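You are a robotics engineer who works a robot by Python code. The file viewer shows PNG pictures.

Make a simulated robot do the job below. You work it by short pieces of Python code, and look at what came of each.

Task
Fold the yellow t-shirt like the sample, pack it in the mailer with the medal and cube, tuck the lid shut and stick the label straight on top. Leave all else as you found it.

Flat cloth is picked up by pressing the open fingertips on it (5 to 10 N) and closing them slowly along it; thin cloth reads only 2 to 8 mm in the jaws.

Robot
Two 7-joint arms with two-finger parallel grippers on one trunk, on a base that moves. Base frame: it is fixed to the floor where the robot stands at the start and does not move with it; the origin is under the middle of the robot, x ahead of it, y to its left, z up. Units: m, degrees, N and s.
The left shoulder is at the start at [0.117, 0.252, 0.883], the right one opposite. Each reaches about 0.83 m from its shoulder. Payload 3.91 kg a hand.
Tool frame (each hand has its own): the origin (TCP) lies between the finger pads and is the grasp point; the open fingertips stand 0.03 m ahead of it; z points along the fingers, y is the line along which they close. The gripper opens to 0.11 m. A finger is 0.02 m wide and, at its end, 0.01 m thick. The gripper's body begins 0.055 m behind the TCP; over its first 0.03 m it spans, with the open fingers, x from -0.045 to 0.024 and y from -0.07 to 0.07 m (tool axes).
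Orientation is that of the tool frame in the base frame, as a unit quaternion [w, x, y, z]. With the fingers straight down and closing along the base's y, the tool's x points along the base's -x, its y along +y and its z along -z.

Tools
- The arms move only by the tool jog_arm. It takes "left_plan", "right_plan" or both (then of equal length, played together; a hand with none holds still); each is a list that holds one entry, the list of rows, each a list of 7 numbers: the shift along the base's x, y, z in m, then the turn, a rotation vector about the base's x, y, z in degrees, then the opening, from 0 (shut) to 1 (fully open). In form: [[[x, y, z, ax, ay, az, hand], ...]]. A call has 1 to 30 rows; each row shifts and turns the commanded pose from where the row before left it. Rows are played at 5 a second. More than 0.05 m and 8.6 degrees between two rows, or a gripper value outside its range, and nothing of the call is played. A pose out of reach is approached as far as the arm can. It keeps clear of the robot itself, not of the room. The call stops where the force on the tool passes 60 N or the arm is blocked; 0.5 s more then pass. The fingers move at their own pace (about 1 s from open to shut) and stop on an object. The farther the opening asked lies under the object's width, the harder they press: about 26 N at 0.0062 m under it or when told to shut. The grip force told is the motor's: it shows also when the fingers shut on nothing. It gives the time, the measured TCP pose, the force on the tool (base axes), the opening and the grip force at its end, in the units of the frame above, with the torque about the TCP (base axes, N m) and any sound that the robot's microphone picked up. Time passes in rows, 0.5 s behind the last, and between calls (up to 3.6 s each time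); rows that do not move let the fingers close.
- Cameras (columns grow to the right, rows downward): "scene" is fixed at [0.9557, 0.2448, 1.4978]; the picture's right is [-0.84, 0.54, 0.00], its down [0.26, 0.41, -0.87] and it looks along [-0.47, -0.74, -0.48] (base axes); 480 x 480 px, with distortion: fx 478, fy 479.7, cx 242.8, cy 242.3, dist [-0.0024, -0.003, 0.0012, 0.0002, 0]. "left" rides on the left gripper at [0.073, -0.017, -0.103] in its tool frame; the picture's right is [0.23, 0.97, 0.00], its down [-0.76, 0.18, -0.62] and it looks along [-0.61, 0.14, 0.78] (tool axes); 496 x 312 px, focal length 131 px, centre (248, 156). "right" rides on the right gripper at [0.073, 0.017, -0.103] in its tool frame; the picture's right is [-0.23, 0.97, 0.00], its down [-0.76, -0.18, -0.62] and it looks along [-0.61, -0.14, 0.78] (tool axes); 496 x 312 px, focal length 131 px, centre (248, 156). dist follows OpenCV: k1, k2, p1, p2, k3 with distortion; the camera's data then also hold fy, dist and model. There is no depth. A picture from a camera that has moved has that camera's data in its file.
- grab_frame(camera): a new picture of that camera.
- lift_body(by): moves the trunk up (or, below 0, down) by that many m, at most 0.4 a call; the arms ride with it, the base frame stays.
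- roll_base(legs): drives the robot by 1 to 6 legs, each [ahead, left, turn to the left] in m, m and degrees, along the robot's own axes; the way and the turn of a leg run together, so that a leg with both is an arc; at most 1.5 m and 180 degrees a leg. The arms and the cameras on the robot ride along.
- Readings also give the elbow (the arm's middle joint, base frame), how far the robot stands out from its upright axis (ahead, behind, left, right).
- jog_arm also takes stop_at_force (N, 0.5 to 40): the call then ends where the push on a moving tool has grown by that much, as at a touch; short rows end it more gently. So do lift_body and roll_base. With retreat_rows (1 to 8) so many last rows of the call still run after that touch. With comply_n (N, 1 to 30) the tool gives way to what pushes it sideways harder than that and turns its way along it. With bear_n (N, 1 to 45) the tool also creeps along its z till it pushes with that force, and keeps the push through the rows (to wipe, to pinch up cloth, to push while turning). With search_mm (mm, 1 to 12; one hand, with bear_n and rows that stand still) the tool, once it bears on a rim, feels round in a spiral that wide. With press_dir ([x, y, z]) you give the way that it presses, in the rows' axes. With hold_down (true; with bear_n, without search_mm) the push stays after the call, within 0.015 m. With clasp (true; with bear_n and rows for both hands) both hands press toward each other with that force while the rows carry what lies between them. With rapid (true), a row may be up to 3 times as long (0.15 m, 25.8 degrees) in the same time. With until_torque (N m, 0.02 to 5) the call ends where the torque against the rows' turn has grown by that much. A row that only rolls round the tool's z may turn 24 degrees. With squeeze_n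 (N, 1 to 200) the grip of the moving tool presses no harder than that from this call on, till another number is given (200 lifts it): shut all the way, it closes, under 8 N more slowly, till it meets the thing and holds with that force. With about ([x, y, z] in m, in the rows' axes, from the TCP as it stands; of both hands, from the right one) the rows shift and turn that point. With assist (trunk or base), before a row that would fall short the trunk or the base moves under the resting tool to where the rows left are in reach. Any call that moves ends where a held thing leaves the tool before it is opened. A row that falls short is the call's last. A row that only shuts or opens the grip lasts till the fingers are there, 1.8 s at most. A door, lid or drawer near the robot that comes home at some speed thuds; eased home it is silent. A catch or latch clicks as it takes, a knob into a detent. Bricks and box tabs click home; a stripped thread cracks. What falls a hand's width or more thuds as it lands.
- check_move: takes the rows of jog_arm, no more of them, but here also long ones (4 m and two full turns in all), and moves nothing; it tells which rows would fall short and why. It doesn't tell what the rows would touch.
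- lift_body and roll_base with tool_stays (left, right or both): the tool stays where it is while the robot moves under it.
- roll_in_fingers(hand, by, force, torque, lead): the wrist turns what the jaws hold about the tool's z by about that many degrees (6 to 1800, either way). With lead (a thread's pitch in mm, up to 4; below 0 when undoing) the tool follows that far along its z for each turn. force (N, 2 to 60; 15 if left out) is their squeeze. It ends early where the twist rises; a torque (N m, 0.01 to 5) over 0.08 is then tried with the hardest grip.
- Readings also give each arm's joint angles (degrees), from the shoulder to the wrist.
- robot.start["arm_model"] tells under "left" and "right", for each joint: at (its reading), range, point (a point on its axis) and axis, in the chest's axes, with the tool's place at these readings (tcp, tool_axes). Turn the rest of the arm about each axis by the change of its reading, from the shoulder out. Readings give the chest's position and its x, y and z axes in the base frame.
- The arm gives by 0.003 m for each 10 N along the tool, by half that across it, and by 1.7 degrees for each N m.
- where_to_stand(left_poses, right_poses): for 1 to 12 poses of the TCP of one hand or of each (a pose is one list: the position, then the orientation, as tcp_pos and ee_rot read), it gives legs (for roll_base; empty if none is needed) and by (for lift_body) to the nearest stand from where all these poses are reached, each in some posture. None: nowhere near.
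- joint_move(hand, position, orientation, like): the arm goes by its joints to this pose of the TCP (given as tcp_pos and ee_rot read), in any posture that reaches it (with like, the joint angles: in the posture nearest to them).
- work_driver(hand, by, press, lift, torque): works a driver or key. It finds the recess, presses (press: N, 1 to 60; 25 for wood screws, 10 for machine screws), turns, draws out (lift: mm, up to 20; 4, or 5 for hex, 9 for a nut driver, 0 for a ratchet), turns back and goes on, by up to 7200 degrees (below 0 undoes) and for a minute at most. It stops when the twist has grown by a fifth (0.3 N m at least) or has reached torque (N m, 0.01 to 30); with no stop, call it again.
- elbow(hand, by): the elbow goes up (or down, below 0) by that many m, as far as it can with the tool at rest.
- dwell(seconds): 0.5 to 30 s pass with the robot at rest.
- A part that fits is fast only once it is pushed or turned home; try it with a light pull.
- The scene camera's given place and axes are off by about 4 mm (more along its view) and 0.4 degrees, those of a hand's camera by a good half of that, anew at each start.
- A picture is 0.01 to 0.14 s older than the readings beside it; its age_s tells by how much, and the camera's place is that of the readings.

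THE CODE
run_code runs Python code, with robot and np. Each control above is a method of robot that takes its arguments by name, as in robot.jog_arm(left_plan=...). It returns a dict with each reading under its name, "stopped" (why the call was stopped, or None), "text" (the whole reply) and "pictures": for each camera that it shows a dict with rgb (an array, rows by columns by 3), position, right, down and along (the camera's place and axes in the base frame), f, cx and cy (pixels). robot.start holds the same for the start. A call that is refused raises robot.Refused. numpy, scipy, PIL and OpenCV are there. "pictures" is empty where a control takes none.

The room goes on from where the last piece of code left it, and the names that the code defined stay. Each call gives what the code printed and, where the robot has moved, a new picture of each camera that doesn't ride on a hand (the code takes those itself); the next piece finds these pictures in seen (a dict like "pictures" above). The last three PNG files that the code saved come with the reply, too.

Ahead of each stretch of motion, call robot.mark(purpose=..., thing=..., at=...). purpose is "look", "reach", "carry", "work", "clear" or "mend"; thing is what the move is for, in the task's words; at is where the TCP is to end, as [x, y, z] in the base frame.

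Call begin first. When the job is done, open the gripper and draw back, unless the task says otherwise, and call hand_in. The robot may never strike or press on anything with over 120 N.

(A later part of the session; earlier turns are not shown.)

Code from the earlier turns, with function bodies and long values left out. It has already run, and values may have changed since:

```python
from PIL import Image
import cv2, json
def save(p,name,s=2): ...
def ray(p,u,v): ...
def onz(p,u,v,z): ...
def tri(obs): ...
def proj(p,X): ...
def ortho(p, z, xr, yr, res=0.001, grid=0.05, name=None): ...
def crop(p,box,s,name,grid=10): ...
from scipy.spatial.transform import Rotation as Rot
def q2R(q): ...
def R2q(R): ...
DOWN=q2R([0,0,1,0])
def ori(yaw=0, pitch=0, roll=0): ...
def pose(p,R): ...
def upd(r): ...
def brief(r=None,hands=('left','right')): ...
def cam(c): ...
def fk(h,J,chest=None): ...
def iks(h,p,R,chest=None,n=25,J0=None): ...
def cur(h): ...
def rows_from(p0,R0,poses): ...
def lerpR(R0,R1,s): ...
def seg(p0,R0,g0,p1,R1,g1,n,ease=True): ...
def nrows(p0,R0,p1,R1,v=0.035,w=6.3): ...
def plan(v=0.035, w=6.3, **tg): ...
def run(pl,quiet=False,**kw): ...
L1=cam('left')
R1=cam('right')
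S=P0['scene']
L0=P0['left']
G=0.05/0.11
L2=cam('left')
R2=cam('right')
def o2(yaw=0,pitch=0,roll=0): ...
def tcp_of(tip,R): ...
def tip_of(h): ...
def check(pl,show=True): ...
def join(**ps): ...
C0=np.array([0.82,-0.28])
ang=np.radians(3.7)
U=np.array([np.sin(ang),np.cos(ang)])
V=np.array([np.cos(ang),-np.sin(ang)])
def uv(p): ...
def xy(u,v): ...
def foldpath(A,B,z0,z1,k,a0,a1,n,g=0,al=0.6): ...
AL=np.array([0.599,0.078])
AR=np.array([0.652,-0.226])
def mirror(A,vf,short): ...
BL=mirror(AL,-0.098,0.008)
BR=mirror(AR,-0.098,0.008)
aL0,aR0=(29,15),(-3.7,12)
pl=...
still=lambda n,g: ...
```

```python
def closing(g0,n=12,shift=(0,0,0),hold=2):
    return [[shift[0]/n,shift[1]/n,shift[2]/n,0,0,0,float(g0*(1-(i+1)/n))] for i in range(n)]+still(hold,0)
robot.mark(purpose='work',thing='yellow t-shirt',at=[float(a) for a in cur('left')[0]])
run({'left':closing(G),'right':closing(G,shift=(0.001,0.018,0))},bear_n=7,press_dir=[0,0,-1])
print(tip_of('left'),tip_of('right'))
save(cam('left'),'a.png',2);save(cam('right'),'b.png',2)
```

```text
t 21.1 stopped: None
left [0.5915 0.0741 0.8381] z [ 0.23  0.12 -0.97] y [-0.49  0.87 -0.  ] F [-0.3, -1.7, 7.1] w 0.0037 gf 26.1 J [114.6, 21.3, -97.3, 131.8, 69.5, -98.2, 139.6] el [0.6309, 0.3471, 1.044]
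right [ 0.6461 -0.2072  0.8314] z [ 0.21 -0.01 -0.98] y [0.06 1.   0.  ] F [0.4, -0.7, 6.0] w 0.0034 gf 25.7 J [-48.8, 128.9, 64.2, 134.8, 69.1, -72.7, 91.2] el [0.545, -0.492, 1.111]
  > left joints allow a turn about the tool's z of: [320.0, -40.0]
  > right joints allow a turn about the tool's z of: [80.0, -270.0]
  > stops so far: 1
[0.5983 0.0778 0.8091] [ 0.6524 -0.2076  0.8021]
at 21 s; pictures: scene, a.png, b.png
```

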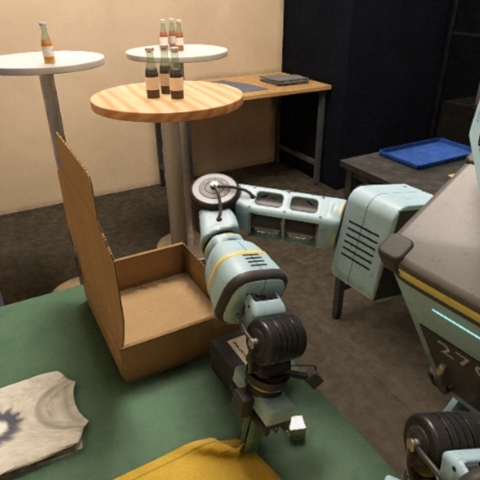

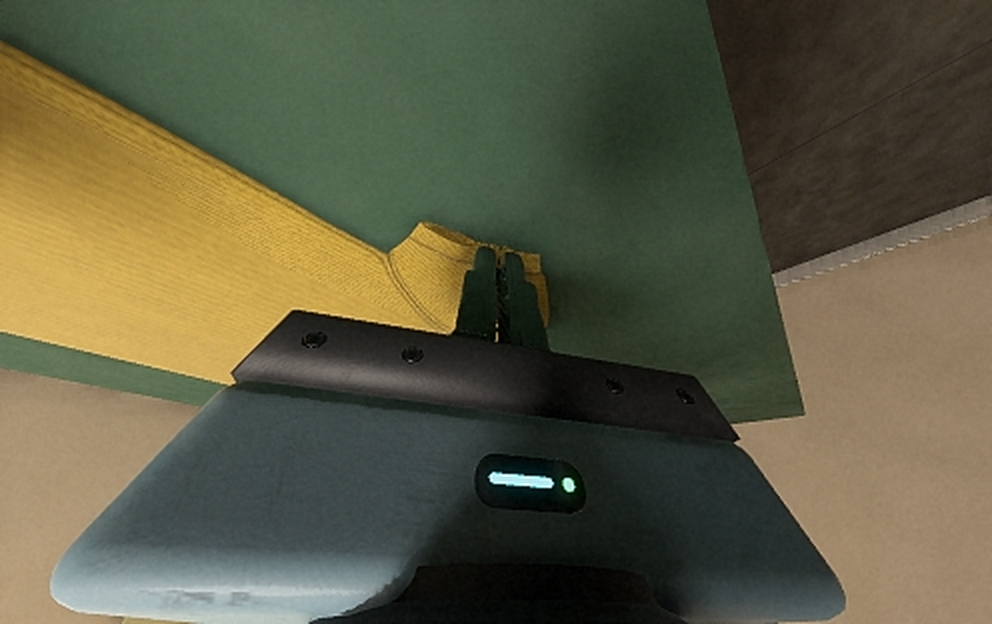

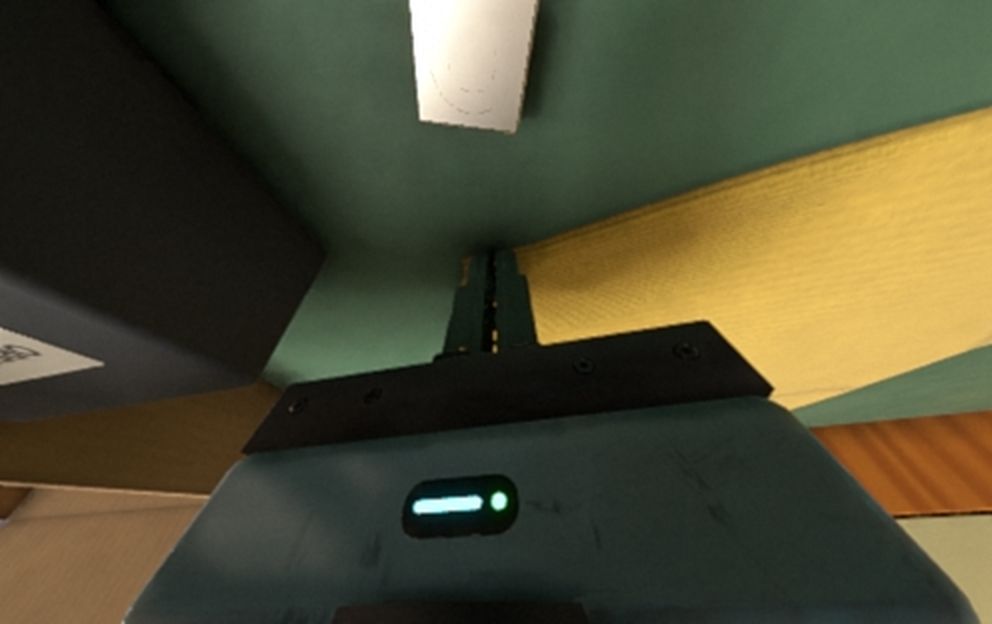

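```python
tl,tr=tip_of('left'),tip_of('right')
BL=mirror(tl,-0.098,0.008);BR=mirror(tr,-0.098,0.006)
aL1,aR1=(-34,-10),(-3.7,-12)
FL=foldpath(tl,BL,tl[2],0.822,0.8,aL0,aL1,24);FR=foldpath(tr,BR,tr[2],0.814,0.9,aR0,aR1,24)
assert check(join(left=FL,right=FR))
robot.mark(purpose='work',thing='yellow t-shirt',at=[float(a) for a in FL[-1][0]])
run(join(left=FL[:12],right=FR[:12]))
save(cam('left'),'a.png',2);save(cam('right'),'b.png',2)
```

```text
check 24 rows: every row is in reach
t 24.6 stopped: None
left [0.7388 0.0687 0.9564] z [ 0.05 -0.   -1.  ] y [ 0.05  1.   -0.  ] F [0.2, 0.2, -0.3] w 0.0037 gf 26.3 J [124.2, 23.2, -82.4, 99.4, 91.7, -97.4, 73.5] el [0.63, 0.3578, 1.0999]
right [ 0.7232 -0.2129  0.8984] z [-0.  0. -1.] y [ 0.06  1.   -0.  ] F [-0.1, 0.0, 0.1] w 0.0034 gf 25.8 J [-41.9, 134.1, 70.2, 111.6, 98.5, -79.0, 66.9] el [0.5609, -0.4689, 1.1429]
  > left joints allow a turn about the tool's z of: [240.0, -100.0]
  > right joints allow a turn about the tool's z of: [100.0, -240.0]
  > stops so far: 1
at 25 s; pictures: scene, a.png, b.png
```

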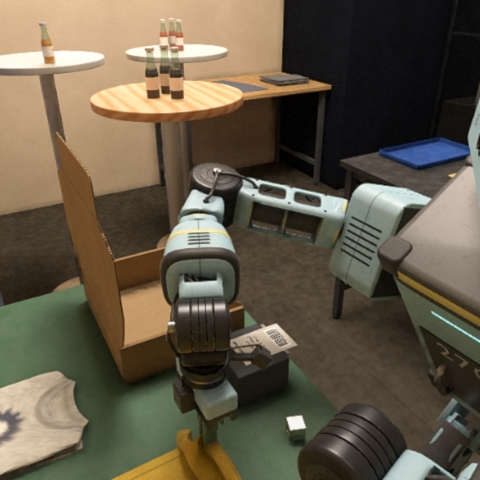

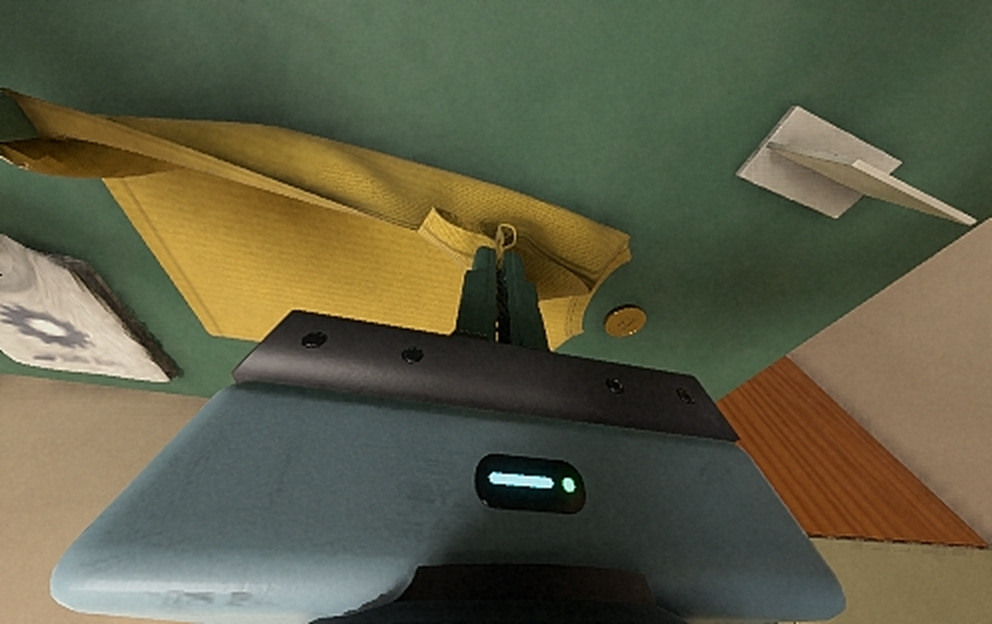

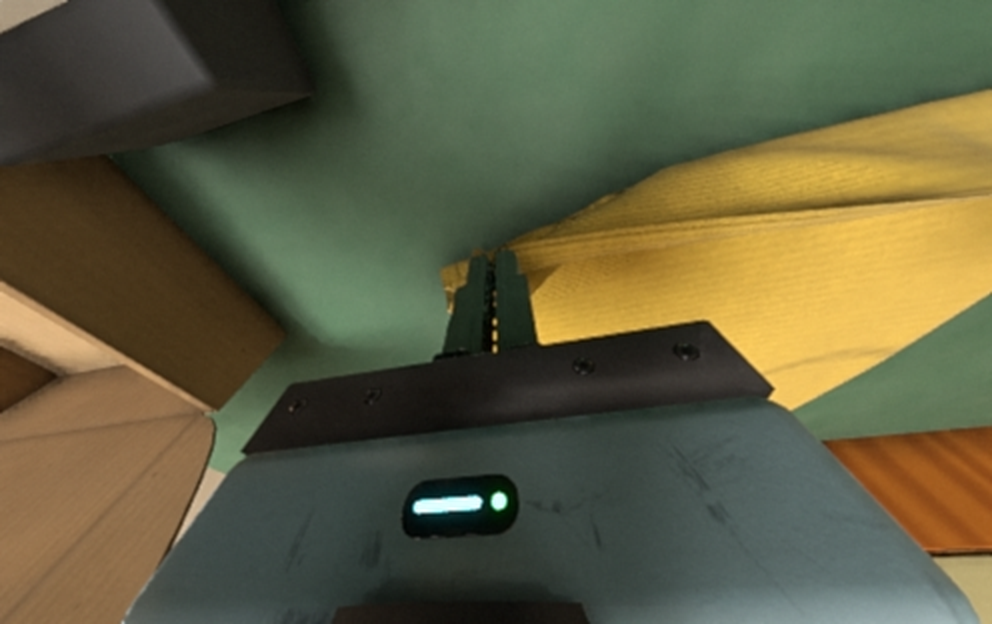

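```python
run(join(left=FL[12:],right=FR[12:]))
Lx,Rx=cam('left'),cam('right')
save(Lx,'a.png',2);save(Rx,'b.png',2)
def guide(im,xr,yr,res,vs=(-0.098,0,0.098)):
    im=im.copy()
    for v in vs:
        a,b=xy(-0.03,v),xy(0.52,v)
        f=lambda p:(int((yr[1]-p[1])/res),int((xr[1]-p[0])/res))
        cv2.line(im,f(a),f(b),(255,0,0),1)
    return im
def both(Lx,Rx,name,z=0.808,xr=(0.62,1.15),yr=(-0.38,0.32),res=0.0008,vs=(-0.098,0,0.098)):
    Image.fromarray(np.vstack([guide(ortho(p,z,xr,yr,res),xr,yr,res,vs) for p in(Lx,Rx)])).save(name)
both(Lx,Rx,'c.png')
```

```text
t 28.8 stopped: None
left [0.8871 0.0566 0.8519] z [-0.15  0.1  -0.98] y [ 0.56  0.83 -0.  ] F [-0.4, 1.0, 0.3] w 0.0037 gf 26.1 J [116.2, -10.8, -88.4, 18.8, 85.4, -96.7, -4.6] el [0.633, 0.1632, 1.06]
right [ 0.8005 -0.2168  0.8437] z [-0.2   0.01 -0.98] y [ 0.07  1.   -0.  ] F [-0.3, 0.2, 0.4] w 0.0034 gf 25.9 J [-52.9, 146.7, 70.1, 80.3, 106.9, -82.8, 47.4] el [0.6091, -0.4089, 1.106]
  > left joints allow a turn about the tool's z of: [170.0, -170.0]
  > right joints allow a turn about the tool's z of: [120.0, -220.0]
  > stops so far: 1
at 29 s; pictures: scene, a.png, b.png, c.png
```

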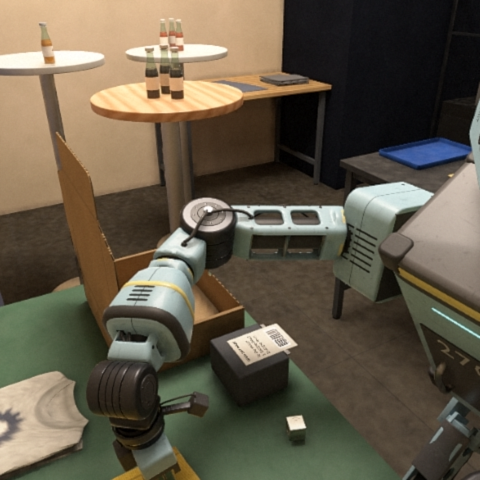

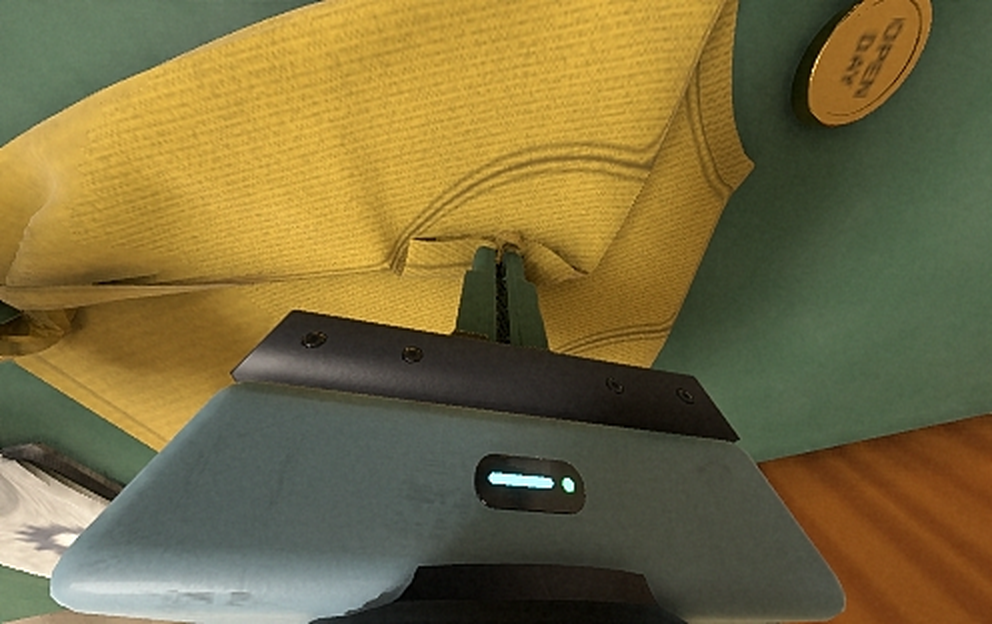

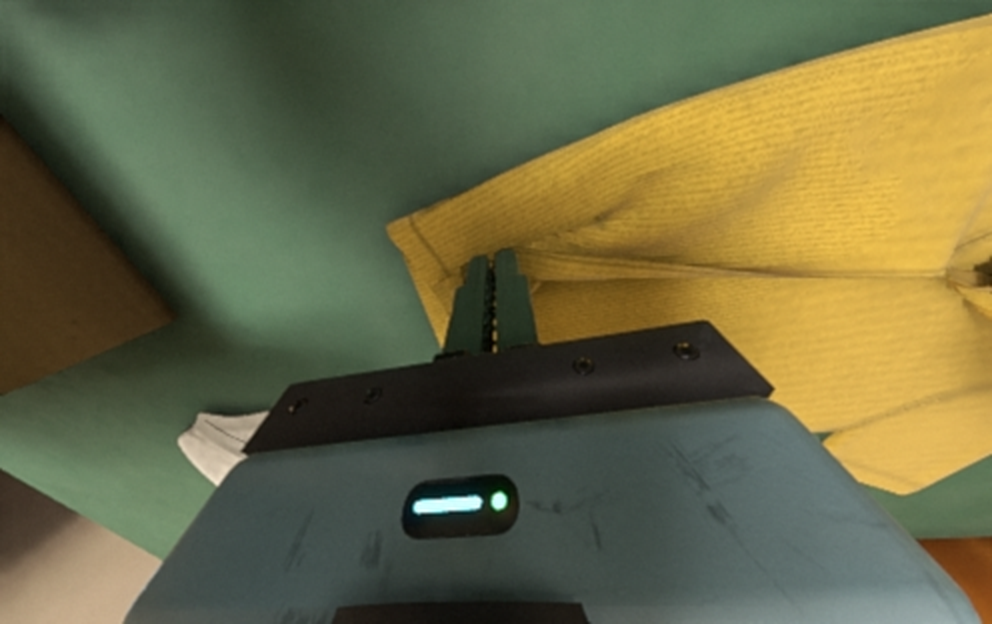

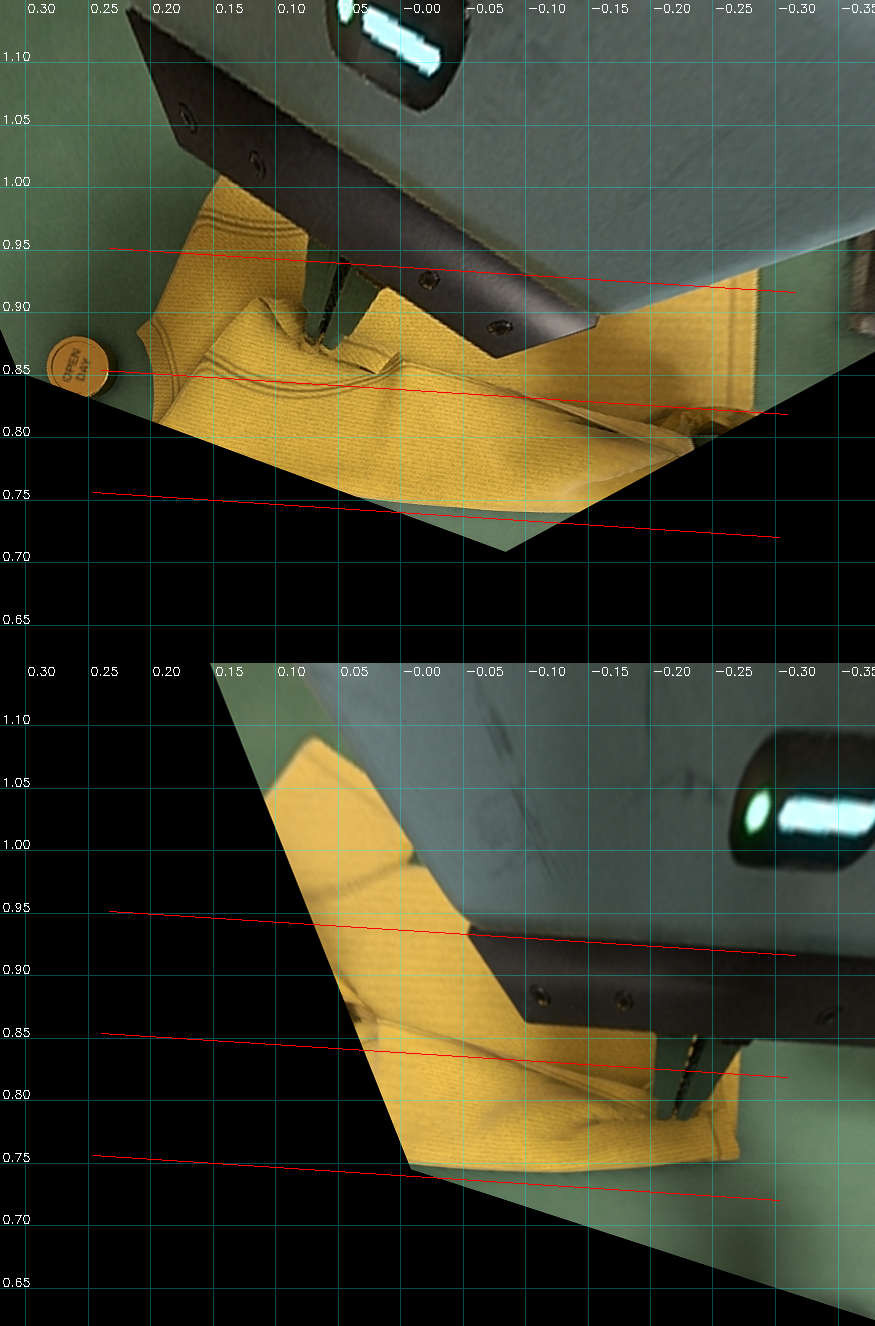

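```python
tr=tip_of('right')
FR2=foldpath(tr,tr[:2]-0.045*V+0.0*U,tr[2],0.822,1.0,aR1,(-3.7,-24),8)
pl=join(right=FR2);assert check(pl)
robot.mark(purpose='work',thing='yellow t-shirt',at=[float(a) for a in FR2[-1][0]])
run(pl)
Lx,Rx=cam('left'),cam('right')
save(Lx,'a.png',2);save(Rx,'b.png',2);both(Lx,Rx,'c.png')
```

```text
check 8 rows: every row is in reach
t 30.9 stopped: None
right [ 0.7618 -0.2152  0.8501] z [-0.41  0.03 -0.91] y [0.06 1.   0.  ] F [0.6, 0.8, 0.6] w 0.0034 gf 26.2 J [-54.6, 146.3, 71.4, 80.1, 114.9, -91.2, 46.5] el [0.6081, -0.4108, 1.1001]
  > right joints allow a turn about the tool's z of: [120.0, -220.0]
  > stops so far: 1
at 31 s; pictures: scene, a.png, b.png, c.png
```

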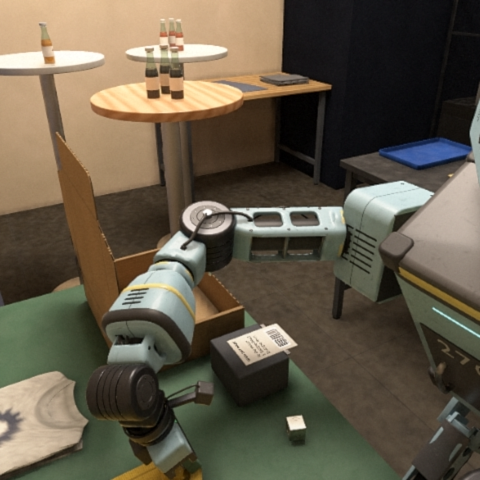

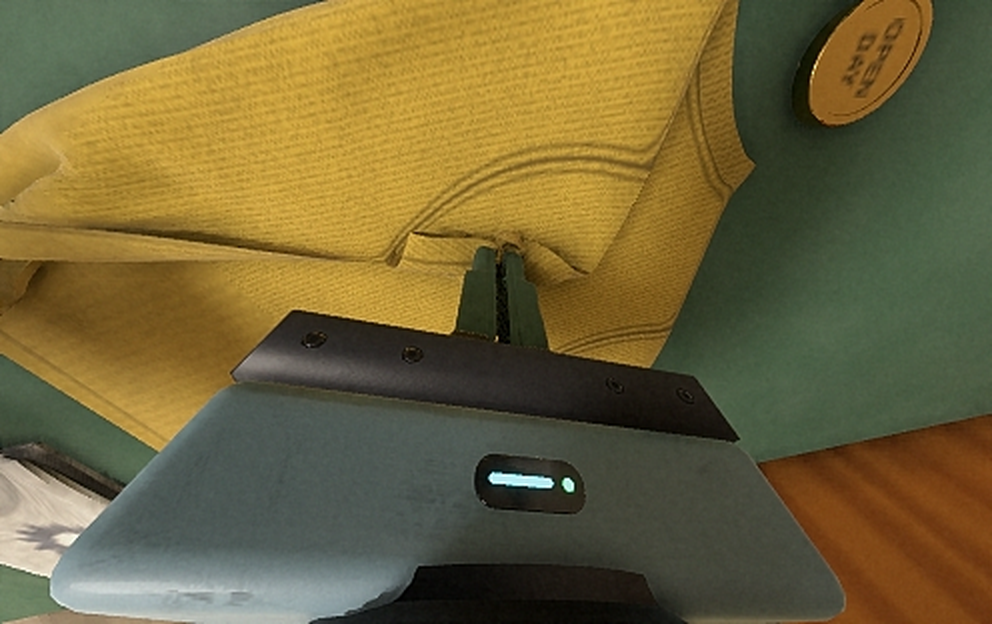

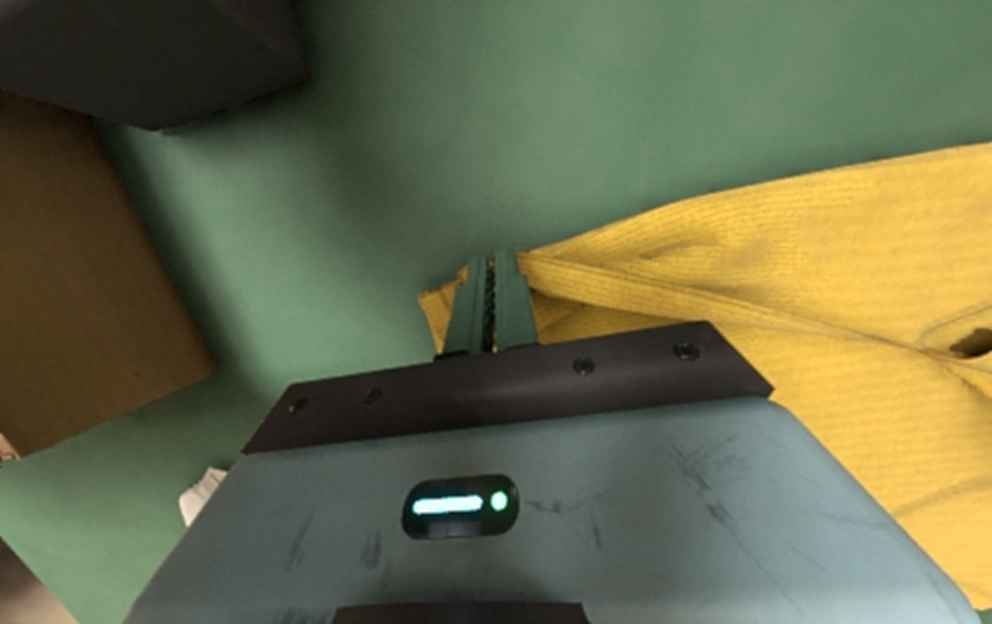

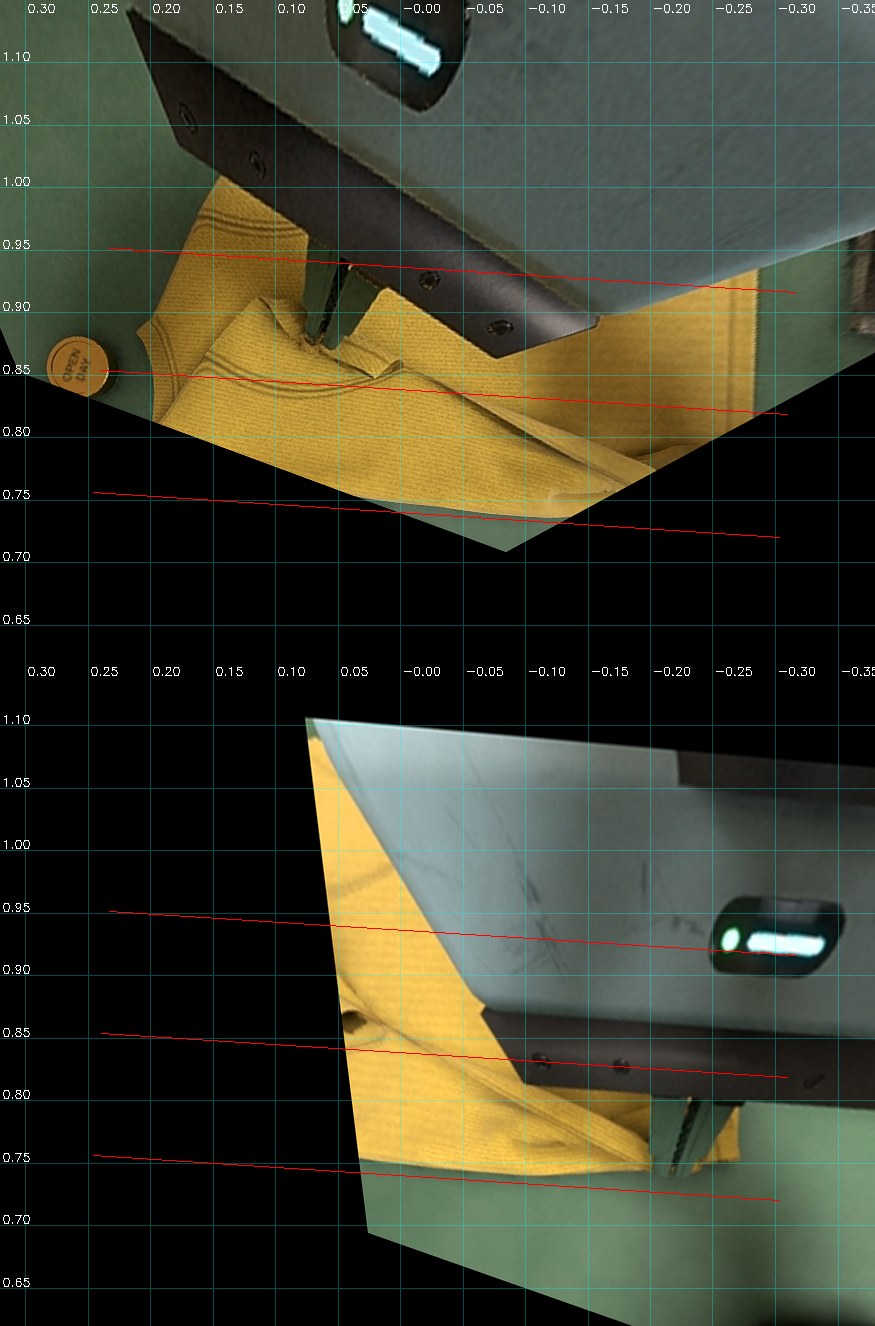

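```python
tr=tip_of('right')
FR3=foldpath(tr,(0.803,-0.227),tr[2],0.816,0.3,(-3.7,-24),(-3.7,-6),7)
pl=join(right=FR3);assert check(pl)
robot.mark(purpose='mend',thing='yellow t-shirt',at=[float(a) for a in FR3[-1][0]])
run(pl,quiet=True)
def opening(g1,n=5): return [[0,0,0,0,0,0,float(g1*(i+1)/n)] for i in range(n)]
robot.mark(purpose='clear',thing='yellow t-shirt',at=[0.80,0.07,0.98])
pl_,Rl=cur('left');pr_,Rr=cur('right')
psL=seg(pl_,Rl,0,pl_+[0,0,0.004],Rl,G,5)+seg(pl_+[0,0,0.004],Rl,G,pl_+[-0.01,0,0.04],o2(-34,-5),G,3)+seg(pl_+[-0.01,0,0.04],o2(-34,-5),G,(0.78,0.07,1.0),o2(-25,25),G,6)
psR=seg(pr_,Rr,0,pr_+[0,0,0.004],Rr,G,5)+seg(pr_+[0,0,0.004],Rr,G,pr_+[-0.005,0,0.04],o2(-3.7,-2),G,3)+seg(pr_+[-0.005,0,0.04],o2(-3.7,-2),G,(0.70,-0.19,1.0),o2(-3.7,25),G,6)
pl=join(left=psL,right=psR);assert check(pl)
run(pl)
Lx,Rx=cam('left'),cam('right')
save(Lx,'a.png',2);save(Rx,'b.png',2);both(Lx,Rx,'c.png')
```

```text
check 7 rows: every row is in reach
check 14 rows: every row is in reach
t 41.1 stopped: None
left [0.7795 0.0702 0.9999] z [ 0.39 -0.18 -0.9 ] y [0.42 0.91 0.  ] F [0.4, 0.8, 0.5] w 0.0499 gf 0.0 J [126.2, 29.7, -80.9, 107.0, 77.7, -84.4, 52.4] el [0.614, 0.3931, 1.116]
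right [ 0.6996 -0.19    1.0004] z [ 0.43 -0.02 -0.9 ] y [0.06 1.   0.  ] F [0.0, 0.3, -0.2] w 0.0499 gf 0.0 J [-29.1, 131.5, 74.7, 130.6, 84.5, -80.5, 85.8] el [0.53, -0.4798, 1.197]
  > left joints allow a turn about the tool's z of: [220.0, -120.0]
  > right joints allow a turn about the tool's z of: [80.0, -250.0]
  > stops so far: 1
at 41 s; pictures: scene, a.png, b.png, c.png
```

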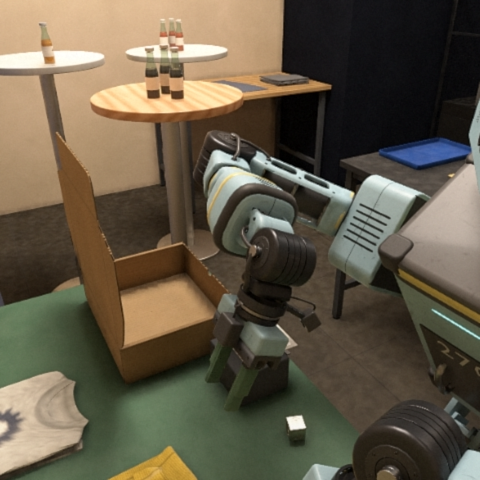

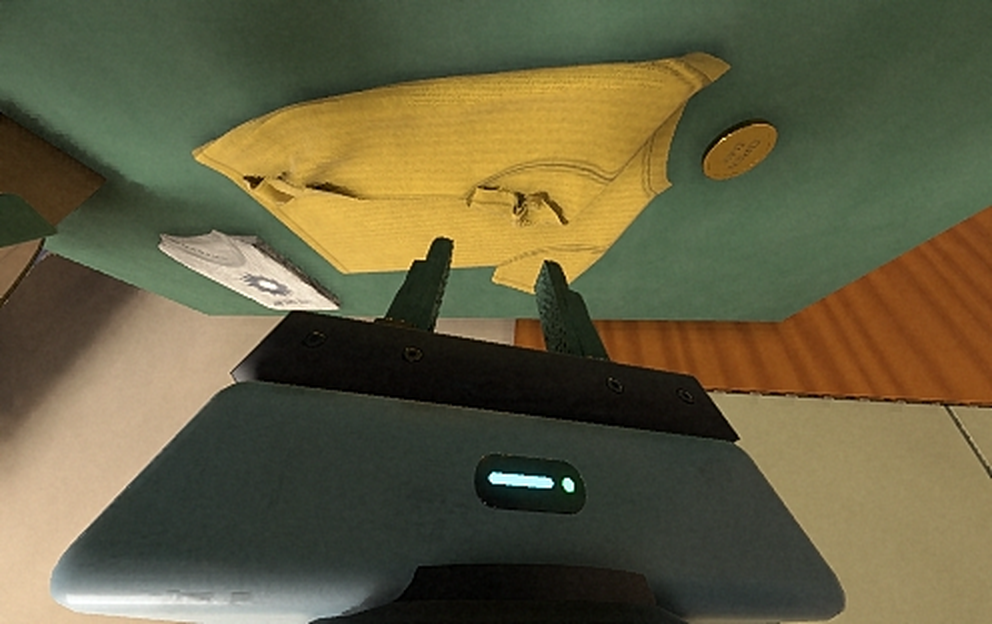

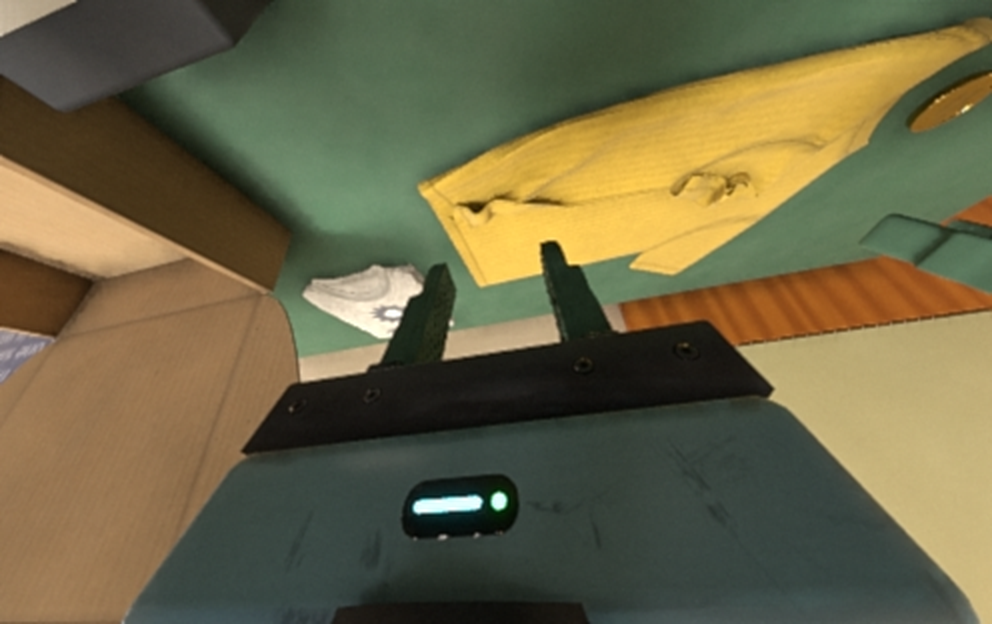

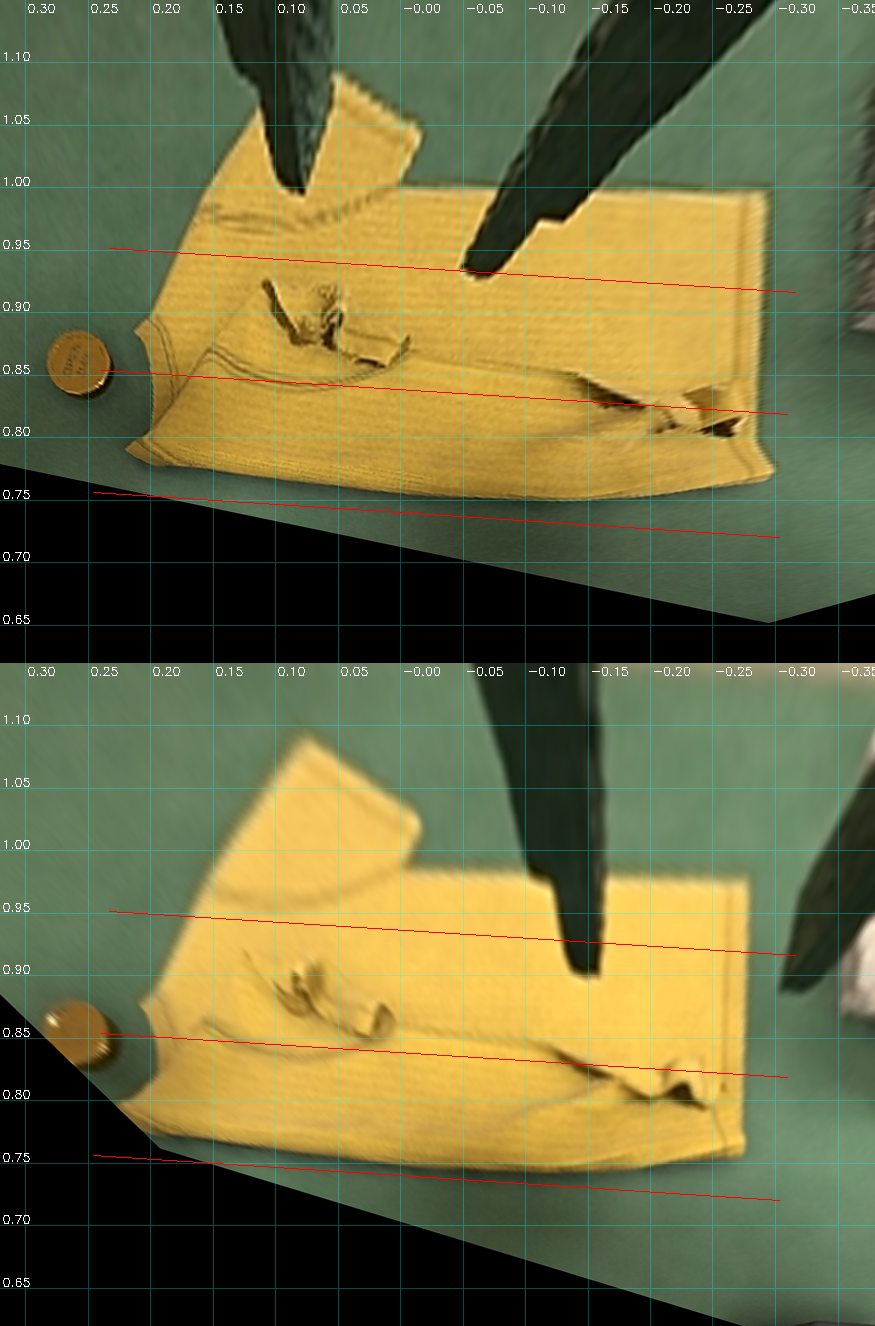

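```python
L3,R3=Lx,Rx
crop(L3,(85,20,385,160),4,'a.png',grid=20)
crop(R3,(195,0,495,150),4,'b.png',grid=20)
for nm,a,b in [('far hem',(343,273),(482,287)),('far pit',(500,266),(640,255)),('far cuff lo',(491,283),(630,268)),('far neck',(671,186),(867,145)),('near neck',(731,66),(992,25)),('hem fold',(193,155),(418,187)),('cuff knot',(520,205),(733,183)),('hem knot',(262,185),(478,210))]:
    X,e=tri([(L3,a[0]/2,a[1]/2),(R3,b[0]/2,b[1]/2)])
    print(nm,X,e,'L',onz(L3,a[0]/2,a[1]/2,0.807)[:2],'R',onz(R3,b[0]/2,b[1]/2,0.801)[:2])
```

```text
far hem [ 0.9787 -0.2747  0.813 ] [0.0056, 0.0056] L [ 0.9952 -0.2919] R [ 0.9868 -0.2771]
far pit [1.0135 0.003  0.7968] [0.0017, 0.0017] L [1.003 0.006] R [ 1.0038 -0.0003]
far cuff lo [ 1.0312 -0.015   0.8125] [0.0061, 0.0061] L [ 1.0502 -0.0208] R [ 1.0391 -0.0104]
far neck [0.8843 0.2132 0.8061] [0.0028, 0.0028] L [0.8872 0.2129] R [0.8861 0.219 ]
near neck [0.7902 0.2238 0.8011] [0.0028, 0.0028] L [0.7904 0.2207] R [0.7871 0.2234]
hem fold [ 0.7588 -0.2729  0.8179] [0.006, 0.006] L [ 0.7689 -0.2967] R [ 0.7631 -0.2774]
cuff knot [0.8638 0.0606 0.8295] [0.0047, 0.0047] L [0.8888 0.0551] R [0.8896 0.0862]
hem knot [ 0.7988 -0.2213  0.827 ] [0.0038, 0.0038] L [ 0.8141 -0.2534] R [ 0.8164 -0.2259]
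at 41 s; pictures: a.png, b.png
```

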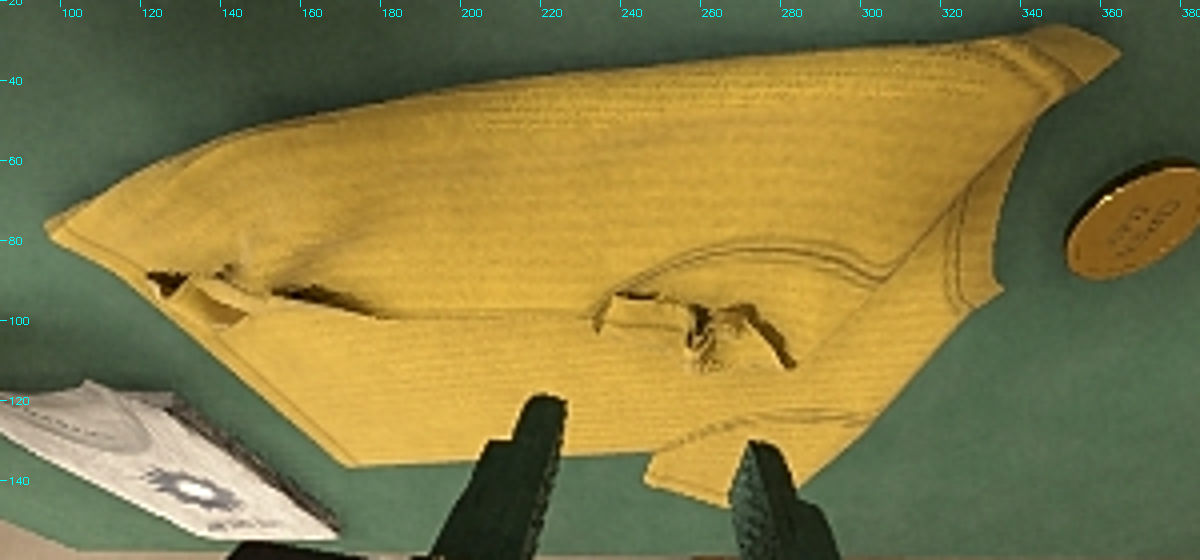

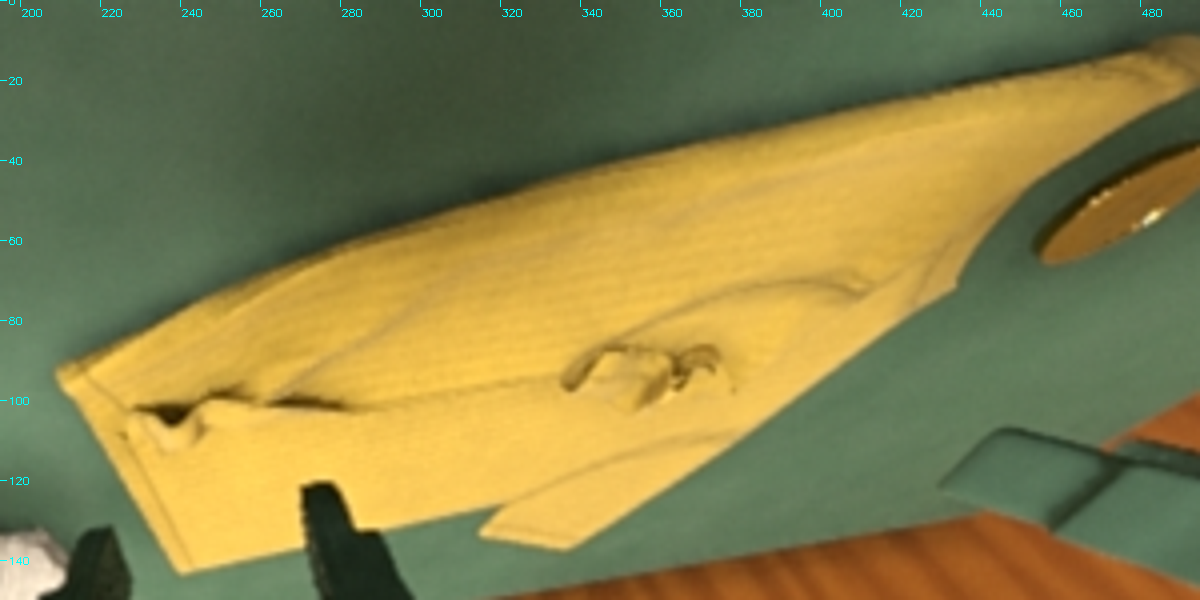

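```python
G2=0.066/0.11
RL=ori(-112,0);RR=ori(86,0)
pl=plan(w=7,left=[(tcp_of((0.878,0.068,0.865),RL),RL,G2)],right=[(tcp_of((0.812,-0.243,0.865),RR),RR,G2)])
assert check(pl)
robot.mark(purpose='mend',thing='yellow t-shirt',at=[0.878,0.068,0.895])
run(pl)
Lx,Rx=cam('left'),cam('right')
save(Lx,'a.png',3);save(Rx,'b.png',3)
```

```text
check 14 rows: every row is in reach
t 44.5 stopped: None
left [0.878  0.0677 0.8948] z [ 0.  0. -1.] y [ 0.93 -0.37  0.  ] F [0.1, 1.8, 0.8] w 0.0648 gf 0.1 J [121.0, 8.0, -89.6, 55.4, 89.6, -90.5, -64.9] el [0.6469, 0.2711, 1.083]
right [ 0.8124 -0.2432  0.8949] z [-0. -0. -1.] y [-1.    0.07 -0.  ] F [-0.2, -0.1, -0.5] w 0.067 gf 0.2 J [-46.0, 139.7, 70.9, 89.5, 100.0, -79.9, -39.3] el [0.5842, -0.4431, 1.1349]
  > left joints allow a turn about the tool's z of: [100.0, -230.0]
  > right joints allow a turn about the tool's z of: [210.0, -130.0]
  > stops so far: 1
at 45 s; pictures: scene, a.png, b.png
```

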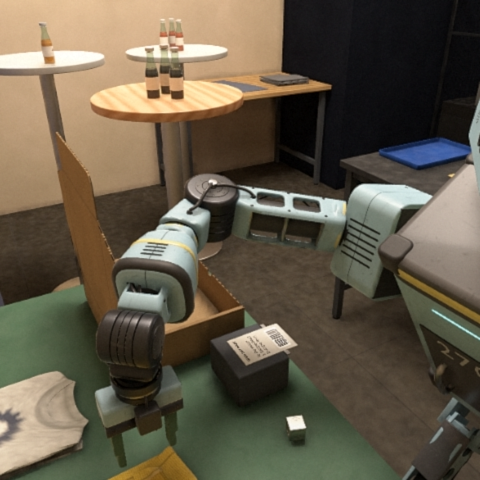

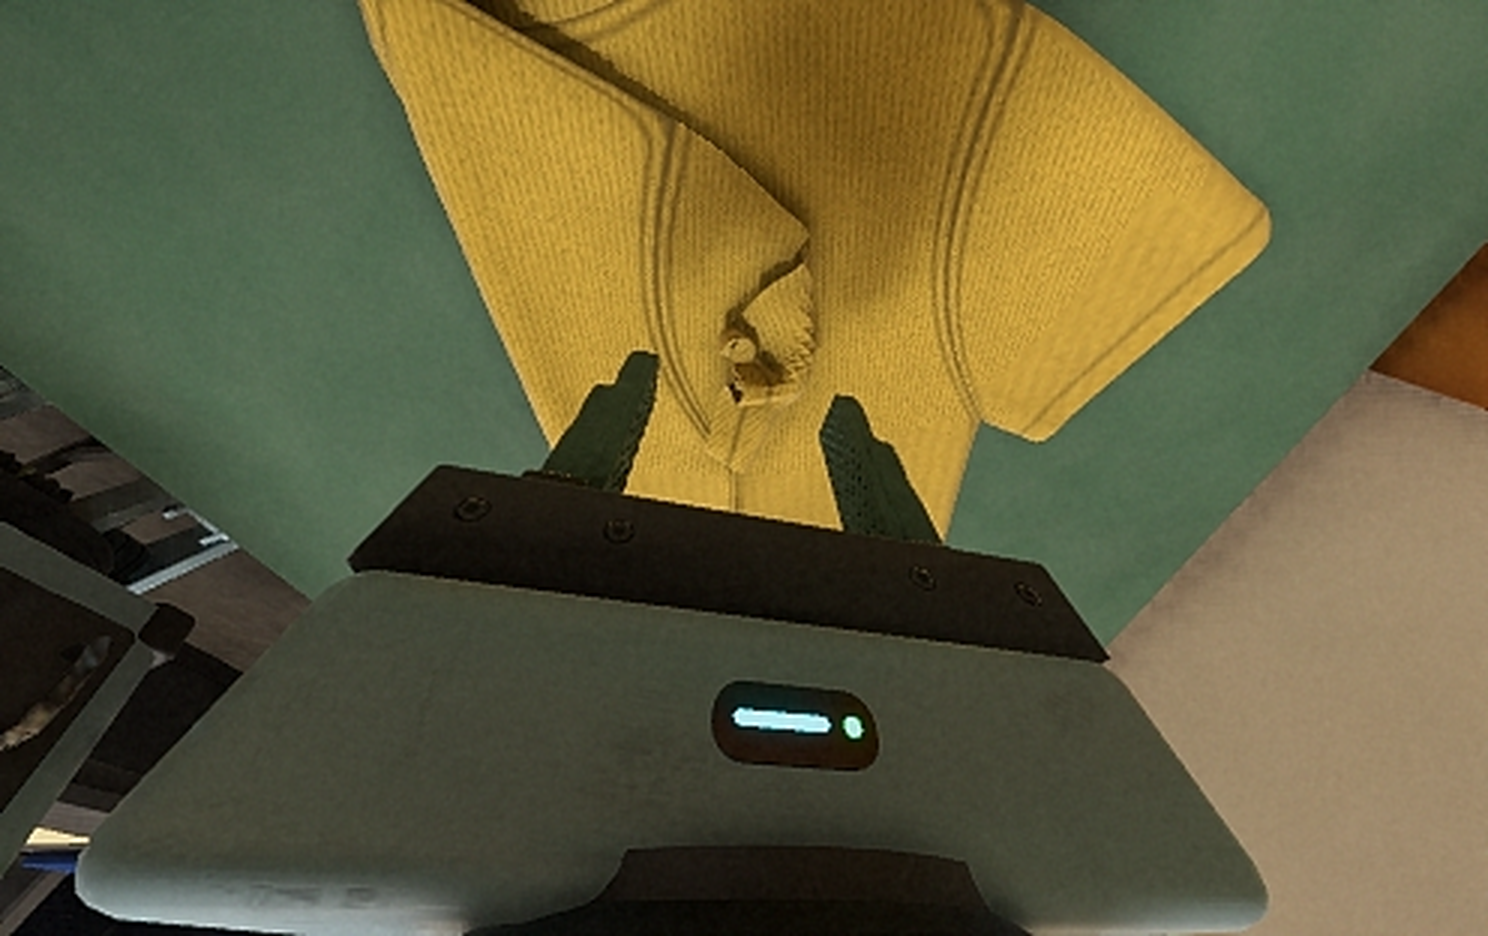

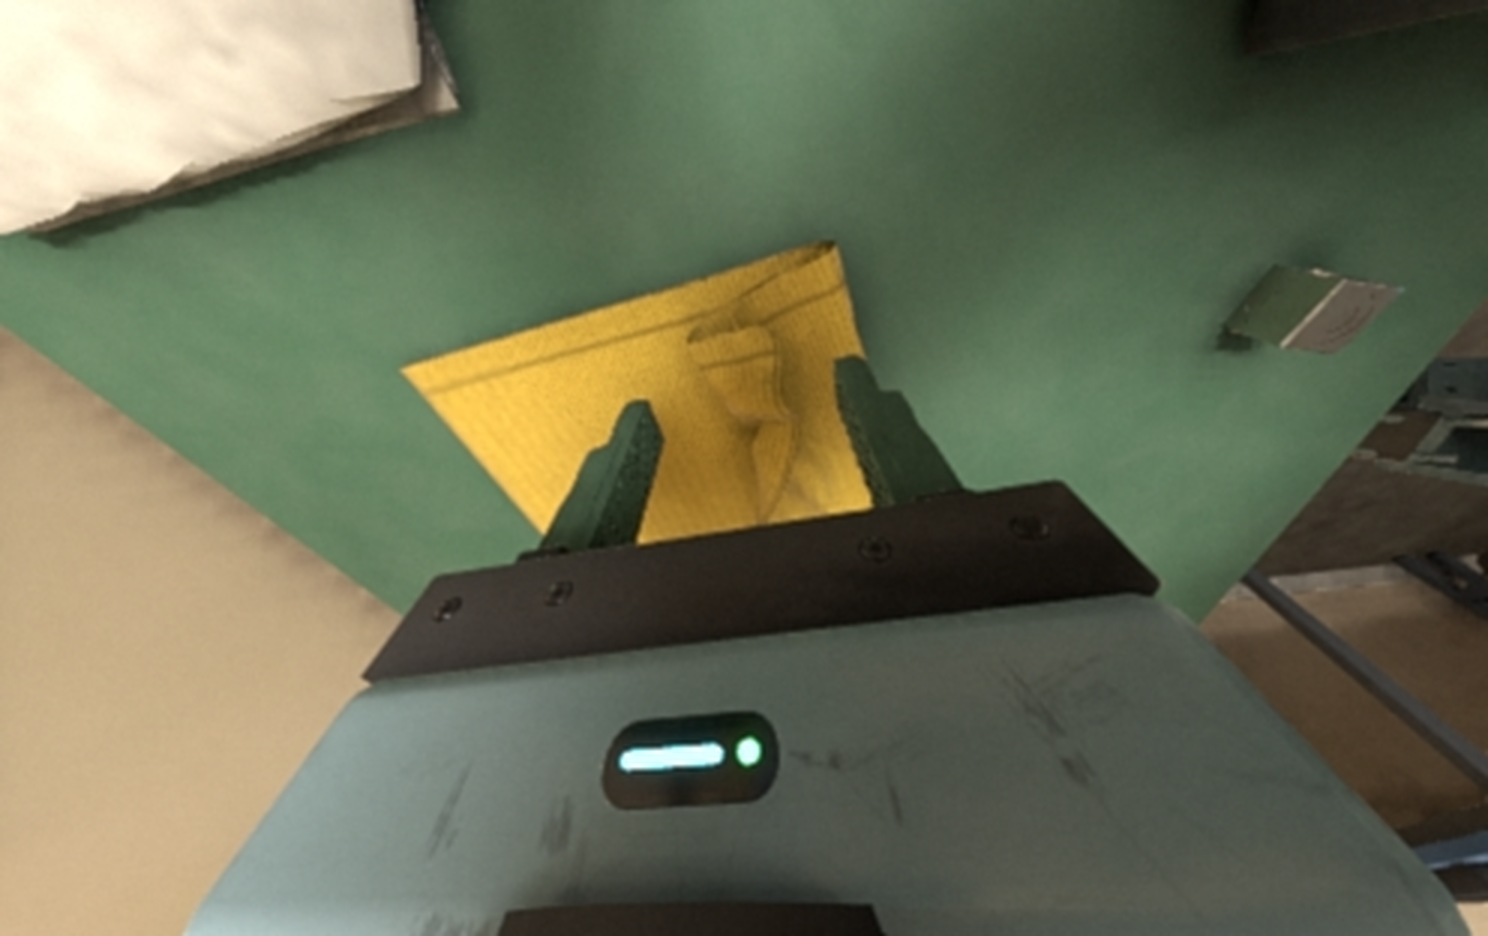

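```python
L4,R4=Lx,Rx
for nm,p,z,pts in [('cuff',L4,0.824,[(722,345),(815,330),(805,240),(735,405),(740,345)]),('hem',R4,0.818,[(690,340),(778,335),(735,325),(785,420),(750,430)]),
   ('Lflat',L4,0.807,[(1270,215),(1040,442),(980,420),(1025,5),(360,0),(545,440)]),('Rflat',R4,0.801,[(402,371),(835,242),(860,350),(545,533)])]:
    print(nm,[onz(p,a/3,b/3,z)[:2].round(3).tolist() for a,b in pts])
both(L4,R4,'c.png',z=0.805)
crop(L4,(200,60,310,170),8,'a.png')
```

```text
cuff [[0.869, 0.078], [0.911, 0.078], [0.909, 0.113], [0.87, 0.046], [0.877, 0.076]]
hem [[0.833, -0.259], [0.794, -0.249], [0.811, -0.259], [0.801, -0.204], [0.821, -0.204]]
Lflat [[1.1, 0.09], [1.042, -0.015], [1.003, 0.006], [0.985, 0.166], [0.774, 0.2], [0.754, 0.031]]
Rflat [[0.99, -0.283], [0.76, -0.275], [0.756, -0.223], [0.992, -0.152]]
at 45 s; pictures: c.png, a.png
```

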